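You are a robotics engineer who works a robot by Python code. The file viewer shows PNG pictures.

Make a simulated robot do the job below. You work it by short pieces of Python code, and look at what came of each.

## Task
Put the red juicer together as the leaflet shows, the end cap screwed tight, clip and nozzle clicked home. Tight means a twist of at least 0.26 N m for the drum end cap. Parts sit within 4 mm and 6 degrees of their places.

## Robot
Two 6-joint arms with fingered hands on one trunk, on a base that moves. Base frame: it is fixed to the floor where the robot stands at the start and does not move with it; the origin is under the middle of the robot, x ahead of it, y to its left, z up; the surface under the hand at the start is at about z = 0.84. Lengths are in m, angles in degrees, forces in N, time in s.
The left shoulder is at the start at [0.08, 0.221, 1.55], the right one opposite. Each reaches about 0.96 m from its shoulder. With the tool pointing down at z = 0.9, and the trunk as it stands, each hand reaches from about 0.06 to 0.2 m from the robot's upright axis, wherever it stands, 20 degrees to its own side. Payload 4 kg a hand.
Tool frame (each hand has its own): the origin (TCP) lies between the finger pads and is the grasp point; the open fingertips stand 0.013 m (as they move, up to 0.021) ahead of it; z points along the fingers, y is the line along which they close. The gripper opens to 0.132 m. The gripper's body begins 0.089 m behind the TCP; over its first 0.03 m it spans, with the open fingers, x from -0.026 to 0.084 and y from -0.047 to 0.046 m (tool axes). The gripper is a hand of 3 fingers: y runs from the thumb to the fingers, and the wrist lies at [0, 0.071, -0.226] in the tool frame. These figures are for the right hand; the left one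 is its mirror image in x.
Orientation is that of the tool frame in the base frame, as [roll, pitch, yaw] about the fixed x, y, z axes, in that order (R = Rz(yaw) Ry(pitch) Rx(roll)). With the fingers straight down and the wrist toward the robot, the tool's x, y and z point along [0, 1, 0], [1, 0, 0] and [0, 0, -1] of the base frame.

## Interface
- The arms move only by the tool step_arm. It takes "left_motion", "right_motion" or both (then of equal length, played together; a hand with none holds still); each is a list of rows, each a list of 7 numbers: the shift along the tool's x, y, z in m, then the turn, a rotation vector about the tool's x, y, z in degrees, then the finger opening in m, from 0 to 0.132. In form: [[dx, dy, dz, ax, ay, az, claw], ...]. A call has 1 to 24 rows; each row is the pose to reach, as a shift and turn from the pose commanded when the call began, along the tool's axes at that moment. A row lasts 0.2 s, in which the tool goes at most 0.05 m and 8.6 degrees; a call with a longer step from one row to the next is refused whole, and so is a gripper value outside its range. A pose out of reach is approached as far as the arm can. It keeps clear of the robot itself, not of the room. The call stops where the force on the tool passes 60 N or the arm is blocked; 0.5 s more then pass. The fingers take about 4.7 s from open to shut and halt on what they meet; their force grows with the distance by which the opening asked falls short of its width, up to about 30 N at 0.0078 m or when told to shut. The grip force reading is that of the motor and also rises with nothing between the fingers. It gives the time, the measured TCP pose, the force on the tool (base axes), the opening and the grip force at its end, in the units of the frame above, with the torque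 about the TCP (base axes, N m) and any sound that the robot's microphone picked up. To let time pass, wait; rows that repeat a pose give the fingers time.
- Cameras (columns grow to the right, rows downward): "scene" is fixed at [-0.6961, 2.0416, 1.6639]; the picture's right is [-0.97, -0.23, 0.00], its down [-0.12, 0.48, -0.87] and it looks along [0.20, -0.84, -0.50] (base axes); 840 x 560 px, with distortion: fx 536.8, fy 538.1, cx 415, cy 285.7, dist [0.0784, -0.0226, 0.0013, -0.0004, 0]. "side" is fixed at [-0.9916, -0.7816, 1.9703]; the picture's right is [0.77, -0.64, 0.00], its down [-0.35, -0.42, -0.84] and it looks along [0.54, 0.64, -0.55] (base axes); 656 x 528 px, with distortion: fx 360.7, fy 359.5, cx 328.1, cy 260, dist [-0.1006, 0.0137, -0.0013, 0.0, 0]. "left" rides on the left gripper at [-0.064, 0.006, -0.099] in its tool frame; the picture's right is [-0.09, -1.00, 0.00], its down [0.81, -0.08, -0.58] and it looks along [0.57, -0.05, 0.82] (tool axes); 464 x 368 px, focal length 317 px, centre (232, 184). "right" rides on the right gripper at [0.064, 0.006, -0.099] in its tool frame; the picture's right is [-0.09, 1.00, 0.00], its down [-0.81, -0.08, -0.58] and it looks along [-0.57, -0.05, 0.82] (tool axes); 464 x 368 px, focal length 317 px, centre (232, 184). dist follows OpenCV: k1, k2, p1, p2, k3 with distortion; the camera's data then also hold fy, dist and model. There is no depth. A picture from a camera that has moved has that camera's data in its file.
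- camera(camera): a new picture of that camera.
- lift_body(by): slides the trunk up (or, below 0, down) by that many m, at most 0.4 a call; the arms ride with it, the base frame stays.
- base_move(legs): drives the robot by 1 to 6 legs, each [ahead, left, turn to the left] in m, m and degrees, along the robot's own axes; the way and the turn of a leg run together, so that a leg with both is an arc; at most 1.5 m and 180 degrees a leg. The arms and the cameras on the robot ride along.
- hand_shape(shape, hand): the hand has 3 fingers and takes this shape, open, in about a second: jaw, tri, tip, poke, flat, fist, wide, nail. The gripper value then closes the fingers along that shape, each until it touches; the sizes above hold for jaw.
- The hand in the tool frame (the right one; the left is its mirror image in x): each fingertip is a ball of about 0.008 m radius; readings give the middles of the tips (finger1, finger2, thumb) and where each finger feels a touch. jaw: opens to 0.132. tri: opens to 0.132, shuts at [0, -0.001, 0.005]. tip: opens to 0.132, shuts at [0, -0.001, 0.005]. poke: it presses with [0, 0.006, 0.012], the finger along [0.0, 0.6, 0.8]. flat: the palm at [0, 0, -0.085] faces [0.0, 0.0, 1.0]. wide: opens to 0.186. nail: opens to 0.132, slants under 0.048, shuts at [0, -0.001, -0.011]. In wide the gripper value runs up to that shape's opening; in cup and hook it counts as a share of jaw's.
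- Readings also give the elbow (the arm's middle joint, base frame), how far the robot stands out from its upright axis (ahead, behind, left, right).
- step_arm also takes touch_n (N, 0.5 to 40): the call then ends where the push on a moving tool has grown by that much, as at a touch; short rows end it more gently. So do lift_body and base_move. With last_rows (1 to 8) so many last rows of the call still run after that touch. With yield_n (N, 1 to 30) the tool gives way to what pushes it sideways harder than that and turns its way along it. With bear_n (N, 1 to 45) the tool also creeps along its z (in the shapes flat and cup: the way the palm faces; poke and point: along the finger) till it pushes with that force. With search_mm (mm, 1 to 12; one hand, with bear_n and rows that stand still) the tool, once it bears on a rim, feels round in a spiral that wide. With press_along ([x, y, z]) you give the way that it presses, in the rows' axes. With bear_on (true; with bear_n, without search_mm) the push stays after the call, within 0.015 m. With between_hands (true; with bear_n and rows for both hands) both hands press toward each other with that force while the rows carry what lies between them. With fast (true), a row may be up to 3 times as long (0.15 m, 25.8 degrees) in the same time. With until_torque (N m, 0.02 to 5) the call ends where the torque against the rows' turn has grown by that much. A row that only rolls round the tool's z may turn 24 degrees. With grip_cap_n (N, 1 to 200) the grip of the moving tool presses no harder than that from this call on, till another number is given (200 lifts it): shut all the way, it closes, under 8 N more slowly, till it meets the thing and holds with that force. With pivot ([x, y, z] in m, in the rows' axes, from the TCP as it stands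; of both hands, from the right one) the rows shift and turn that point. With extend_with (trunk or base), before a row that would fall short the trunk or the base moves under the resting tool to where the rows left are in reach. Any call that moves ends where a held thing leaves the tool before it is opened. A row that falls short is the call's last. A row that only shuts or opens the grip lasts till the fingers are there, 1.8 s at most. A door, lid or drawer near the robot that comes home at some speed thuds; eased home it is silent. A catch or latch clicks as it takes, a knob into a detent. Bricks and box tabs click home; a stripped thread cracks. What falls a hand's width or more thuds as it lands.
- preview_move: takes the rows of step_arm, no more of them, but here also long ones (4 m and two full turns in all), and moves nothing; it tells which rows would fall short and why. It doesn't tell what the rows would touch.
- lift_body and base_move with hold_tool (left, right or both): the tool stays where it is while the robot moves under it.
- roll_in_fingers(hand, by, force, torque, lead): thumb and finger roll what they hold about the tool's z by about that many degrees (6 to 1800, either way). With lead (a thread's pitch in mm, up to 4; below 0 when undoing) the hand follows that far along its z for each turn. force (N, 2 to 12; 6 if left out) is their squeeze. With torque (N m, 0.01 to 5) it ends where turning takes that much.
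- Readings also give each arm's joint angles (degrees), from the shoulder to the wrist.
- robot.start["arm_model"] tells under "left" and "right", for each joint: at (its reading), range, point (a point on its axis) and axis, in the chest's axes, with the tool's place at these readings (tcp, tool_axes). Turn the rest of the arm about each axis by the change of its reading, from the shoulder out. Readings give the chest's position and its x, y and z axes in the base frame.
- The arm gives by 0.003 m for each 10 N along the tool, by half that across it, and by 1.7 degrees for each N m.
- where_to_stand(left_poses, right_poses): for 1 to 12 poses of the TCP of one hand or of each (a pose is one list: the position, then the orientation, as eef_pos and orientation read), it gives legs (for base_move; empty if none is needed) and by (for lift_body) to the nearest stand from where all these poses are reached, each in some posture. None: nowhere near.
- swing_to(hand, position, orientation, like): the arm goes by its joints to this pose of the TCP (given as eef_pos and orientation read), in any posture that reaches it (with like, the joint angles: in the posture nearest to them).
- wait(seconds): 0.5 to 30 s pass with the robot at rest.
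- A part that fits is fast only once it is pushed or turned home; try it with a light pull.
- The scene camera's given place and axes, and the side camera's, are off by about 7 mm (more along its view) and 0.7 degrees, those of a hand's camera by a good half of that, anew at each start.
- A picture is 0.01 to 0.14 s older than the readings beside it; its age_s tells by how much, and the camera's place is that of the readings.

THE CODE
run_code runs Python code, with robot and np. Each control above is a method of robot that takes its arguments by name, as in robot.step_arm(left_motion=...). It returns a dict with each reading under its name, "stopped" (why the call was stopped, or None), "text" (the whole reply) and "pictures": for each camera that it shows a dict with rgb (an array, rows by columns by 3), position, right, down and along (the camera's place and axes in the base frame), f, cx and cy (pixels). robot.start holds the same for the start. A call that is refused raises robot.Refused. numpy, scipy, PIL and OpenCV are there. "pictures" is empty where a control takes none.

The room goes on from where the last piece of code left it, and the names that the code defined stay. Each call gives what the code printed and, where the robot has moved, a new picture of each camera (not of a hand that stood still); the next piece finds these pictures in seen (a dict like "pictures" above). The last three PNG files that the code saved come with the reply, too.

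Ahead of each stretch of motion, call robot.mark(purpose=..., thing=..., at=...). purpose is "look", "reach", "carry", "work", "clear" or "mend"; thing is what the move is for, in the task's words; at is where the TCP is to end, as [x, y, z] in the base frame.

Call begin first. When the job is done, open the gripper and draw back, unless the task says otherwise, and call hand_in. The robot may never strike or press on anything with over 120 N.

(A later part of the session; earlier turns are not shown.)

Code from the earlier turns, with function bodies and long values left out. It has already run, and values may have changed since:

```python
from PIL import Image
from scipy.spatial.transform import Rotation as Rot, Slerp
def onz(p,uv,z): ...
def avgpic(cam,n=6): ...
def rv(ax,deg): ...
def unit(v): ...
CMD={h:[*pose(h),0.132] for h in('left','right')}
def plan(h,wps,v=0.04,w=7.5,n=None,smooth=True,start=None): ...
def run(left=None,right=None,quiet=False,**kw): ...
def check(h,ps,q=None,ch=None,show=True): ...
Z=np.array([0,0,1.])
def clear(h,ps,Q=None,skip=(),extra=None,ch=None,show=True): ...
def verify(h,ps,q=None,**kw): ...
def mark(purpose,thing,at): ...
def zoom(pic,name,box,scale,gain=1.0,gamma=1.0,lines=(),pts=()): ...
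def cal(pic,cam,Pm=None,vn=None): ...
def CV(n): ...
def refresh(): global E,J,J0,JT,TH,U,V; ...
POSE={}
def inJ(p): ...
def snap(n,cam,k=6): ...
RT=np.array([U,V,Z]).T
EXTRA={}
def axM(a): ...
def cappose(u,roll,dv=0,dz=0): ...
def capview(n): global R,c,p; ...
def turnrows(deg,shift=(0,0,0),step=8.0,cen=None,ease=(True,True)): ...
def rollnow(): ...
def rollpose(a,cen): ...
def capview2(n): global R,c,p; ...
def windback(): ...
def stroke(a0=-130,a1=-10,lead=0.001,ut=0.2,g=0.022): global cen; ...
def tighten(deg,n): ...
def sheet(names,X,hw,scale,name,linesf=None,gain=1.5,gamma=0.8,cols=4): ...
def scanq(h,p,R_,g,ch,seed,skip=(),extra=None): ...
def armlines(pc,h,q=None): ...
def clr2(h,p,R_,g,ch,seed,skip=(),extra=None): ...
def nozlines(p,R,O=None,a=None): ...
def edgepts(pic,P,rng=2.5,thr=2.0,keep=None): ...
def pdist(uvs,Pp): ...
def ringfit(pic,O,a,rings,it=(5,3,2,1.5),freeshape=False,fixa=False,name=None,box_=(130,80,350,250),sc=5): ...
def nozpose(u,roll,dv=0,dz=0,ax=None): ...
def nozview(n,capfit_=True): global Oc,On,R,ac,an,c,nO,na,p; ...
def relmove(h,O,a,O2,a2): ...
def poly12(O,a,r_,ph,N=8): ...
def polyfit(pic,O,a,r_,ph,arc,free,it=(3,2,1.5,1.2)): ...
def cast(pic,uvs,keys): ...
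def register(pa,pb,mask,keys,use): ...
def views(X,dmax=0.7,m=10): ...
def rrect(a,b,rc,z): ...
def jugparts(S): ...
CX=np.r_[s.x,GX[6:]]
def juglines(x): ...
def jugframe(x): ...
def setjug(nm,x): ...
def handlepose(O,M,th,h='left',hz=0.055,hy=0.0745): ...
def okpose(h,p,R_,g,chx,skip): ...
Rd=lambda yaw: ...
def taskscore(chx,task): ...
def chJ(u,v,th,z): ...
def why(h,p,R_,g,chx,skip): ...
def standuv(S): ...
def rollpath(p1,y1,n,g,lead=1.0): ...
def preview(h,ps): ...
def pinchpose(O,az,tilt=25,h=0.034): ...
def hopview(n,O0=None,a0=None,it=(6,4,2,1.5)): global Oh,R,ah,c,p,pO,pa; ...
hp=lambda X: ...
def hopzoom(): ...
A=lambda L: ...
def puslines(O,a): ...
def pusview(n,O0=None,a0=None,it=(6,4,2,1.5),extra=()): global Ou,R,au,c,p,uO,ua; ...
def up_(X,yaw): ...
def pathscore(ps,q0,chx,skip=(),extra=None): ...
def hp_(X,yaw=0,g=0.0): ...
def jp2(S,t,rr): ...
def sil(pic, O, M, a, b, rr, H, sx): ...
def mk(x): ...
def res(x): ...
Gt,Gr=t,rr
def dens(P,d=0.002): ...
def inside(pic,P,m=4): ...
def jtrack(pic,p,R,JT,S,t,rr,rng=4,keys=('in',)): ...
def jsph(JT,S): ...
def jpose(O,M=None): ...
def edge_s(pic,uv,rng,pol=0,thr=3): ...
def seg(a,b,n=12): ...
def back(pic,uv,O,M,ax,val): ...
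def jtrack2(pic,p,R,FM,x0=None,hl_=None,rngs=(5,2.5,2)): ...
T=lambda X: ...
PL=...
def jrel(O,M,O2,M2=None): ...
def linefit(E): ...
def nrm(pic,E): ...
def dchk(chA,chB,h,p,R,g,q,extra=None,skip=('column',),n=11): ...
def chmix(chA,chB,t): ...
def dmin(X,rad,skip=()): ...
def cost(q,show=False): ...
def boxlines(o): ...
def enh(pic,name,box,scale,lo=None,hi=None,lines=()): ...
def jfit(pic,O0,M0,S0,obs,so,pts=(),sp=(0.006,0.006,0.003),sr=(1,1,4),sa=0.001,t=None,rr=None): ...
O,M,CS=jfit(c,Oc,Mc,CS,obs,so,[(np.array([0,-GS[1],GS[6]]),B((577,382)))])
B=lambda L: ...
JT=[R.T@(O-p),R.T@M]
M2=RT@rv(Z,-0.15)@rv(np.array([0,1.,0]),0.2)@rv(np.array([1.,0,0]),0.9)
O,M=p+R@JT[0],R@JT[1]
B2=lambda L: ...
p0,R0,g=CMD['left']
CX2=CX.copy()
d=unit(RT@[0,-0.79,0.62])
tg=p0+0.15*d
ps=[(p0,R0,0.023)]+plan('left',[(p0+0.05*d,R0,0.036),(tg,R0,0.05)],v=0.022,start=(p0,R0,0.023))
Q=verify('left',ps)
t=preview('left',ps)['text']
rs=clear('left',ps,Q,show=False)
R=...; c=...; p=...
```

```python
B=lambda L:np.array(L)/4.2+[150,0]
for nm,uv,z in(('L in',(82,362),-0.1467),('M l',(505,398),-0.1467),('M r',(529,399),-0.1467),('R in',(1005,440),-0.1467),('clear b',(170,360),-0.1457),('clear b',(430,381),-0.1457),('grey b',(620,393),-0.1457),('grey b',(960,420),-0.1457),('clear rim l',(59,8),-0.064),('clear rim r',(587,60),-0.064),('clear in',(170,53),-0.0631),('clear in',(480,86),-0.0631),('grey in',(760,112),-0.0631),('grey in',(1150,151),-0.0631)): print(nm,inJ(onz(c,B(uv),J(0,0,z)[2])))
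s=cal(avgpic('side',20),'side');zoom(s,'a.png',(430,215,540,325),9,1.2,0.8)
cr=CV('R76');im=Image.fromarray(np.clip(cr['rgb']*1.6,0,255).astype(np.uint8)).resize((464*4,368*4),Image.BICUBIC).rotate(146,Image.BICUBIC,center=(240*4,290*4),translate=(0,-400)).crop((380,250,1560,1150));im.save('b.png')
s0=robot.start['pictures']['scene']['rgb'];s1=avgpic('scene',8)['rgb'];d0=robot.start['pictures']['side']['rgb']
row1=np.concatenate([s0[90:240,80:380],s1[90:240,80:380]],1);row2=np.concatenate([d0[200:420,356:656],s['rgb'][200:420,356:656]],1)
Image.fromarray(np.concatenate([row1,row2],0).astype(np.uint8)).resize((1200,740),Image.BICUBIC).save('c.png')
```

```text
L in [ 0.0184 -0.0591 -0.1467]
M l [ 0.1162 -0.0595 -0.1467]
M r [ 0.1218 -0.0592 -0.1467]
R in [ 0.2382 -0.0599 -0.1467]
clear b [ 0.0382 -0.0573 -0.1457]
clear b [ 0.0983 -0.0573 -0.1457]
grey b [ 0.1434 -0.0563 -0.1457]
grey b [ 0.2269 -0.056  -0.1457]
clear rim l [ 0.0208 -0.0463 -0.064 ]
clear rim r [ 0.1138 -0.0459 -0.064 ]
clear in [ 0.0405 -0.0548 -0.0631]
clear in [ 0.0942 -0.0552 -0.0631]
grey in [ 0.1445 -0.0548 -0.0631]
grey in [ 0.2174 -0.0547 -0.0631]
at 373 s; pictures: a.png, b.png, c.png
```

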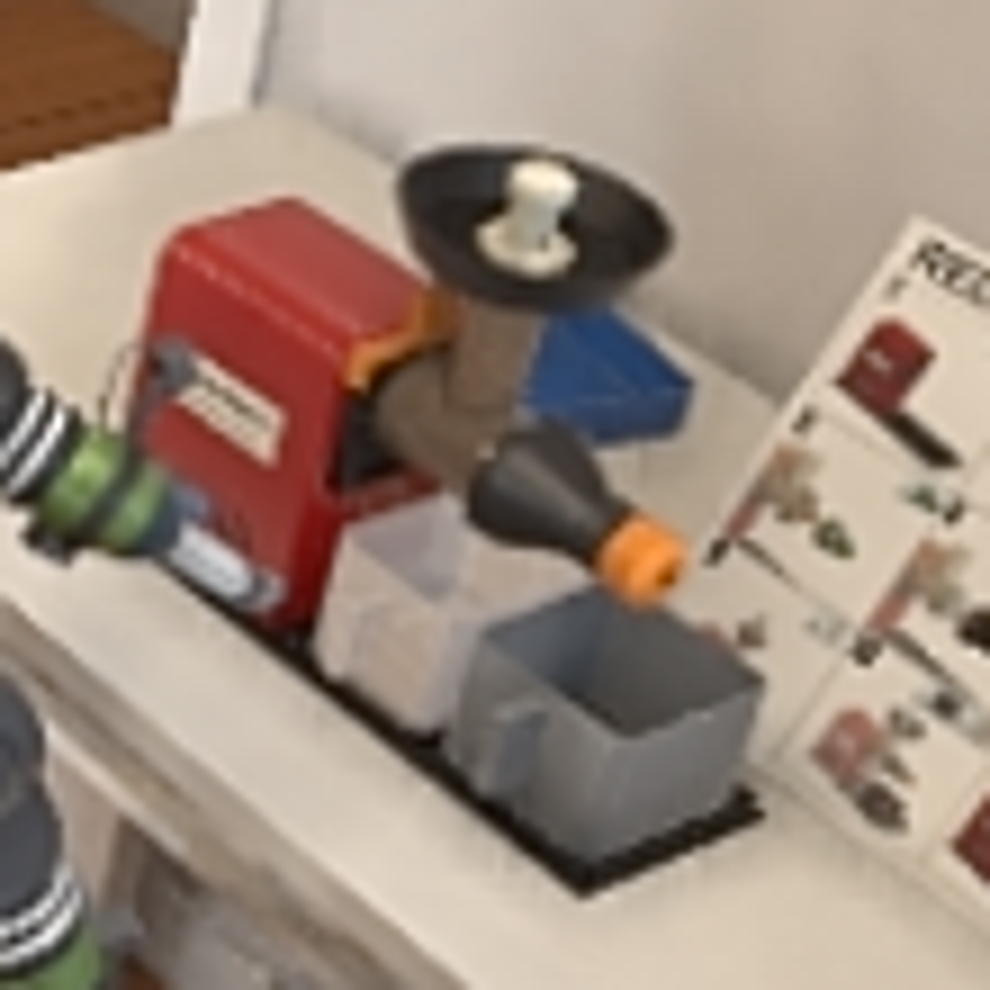

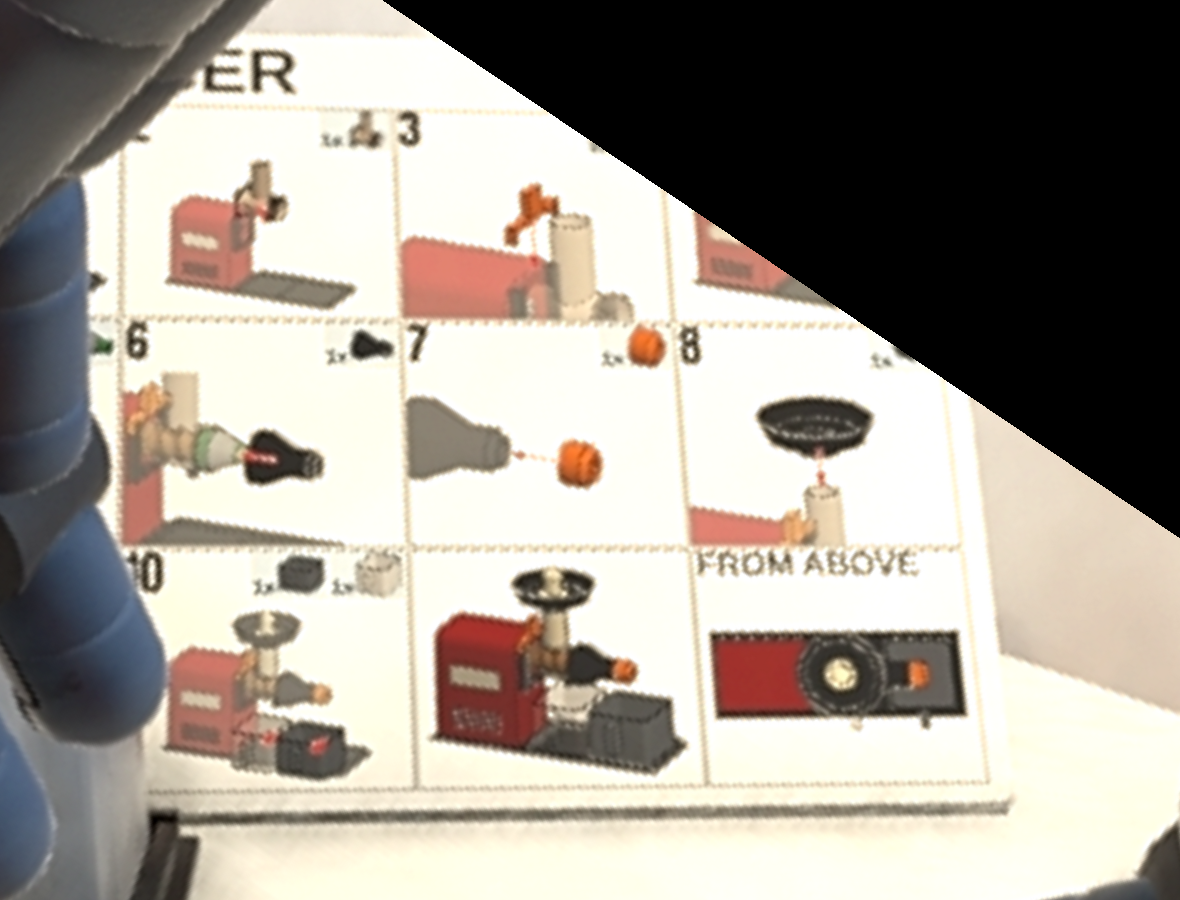

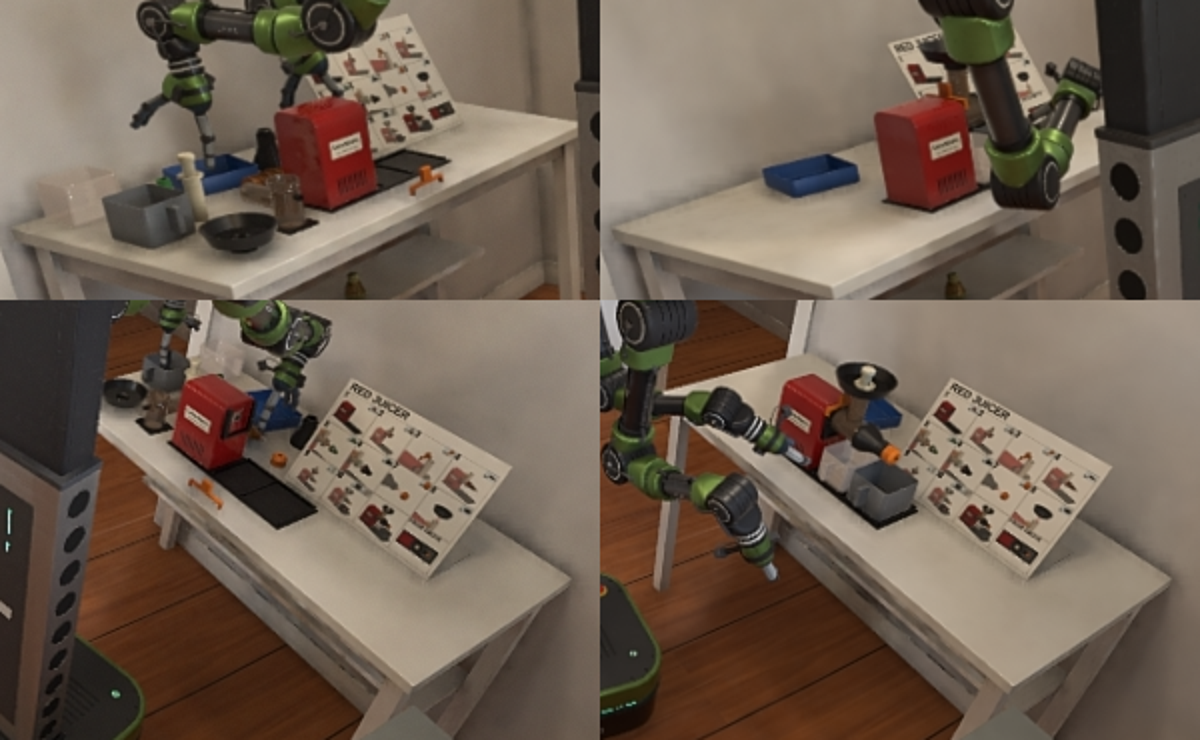

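Request:
hand_in()

```text
Handed in.
```

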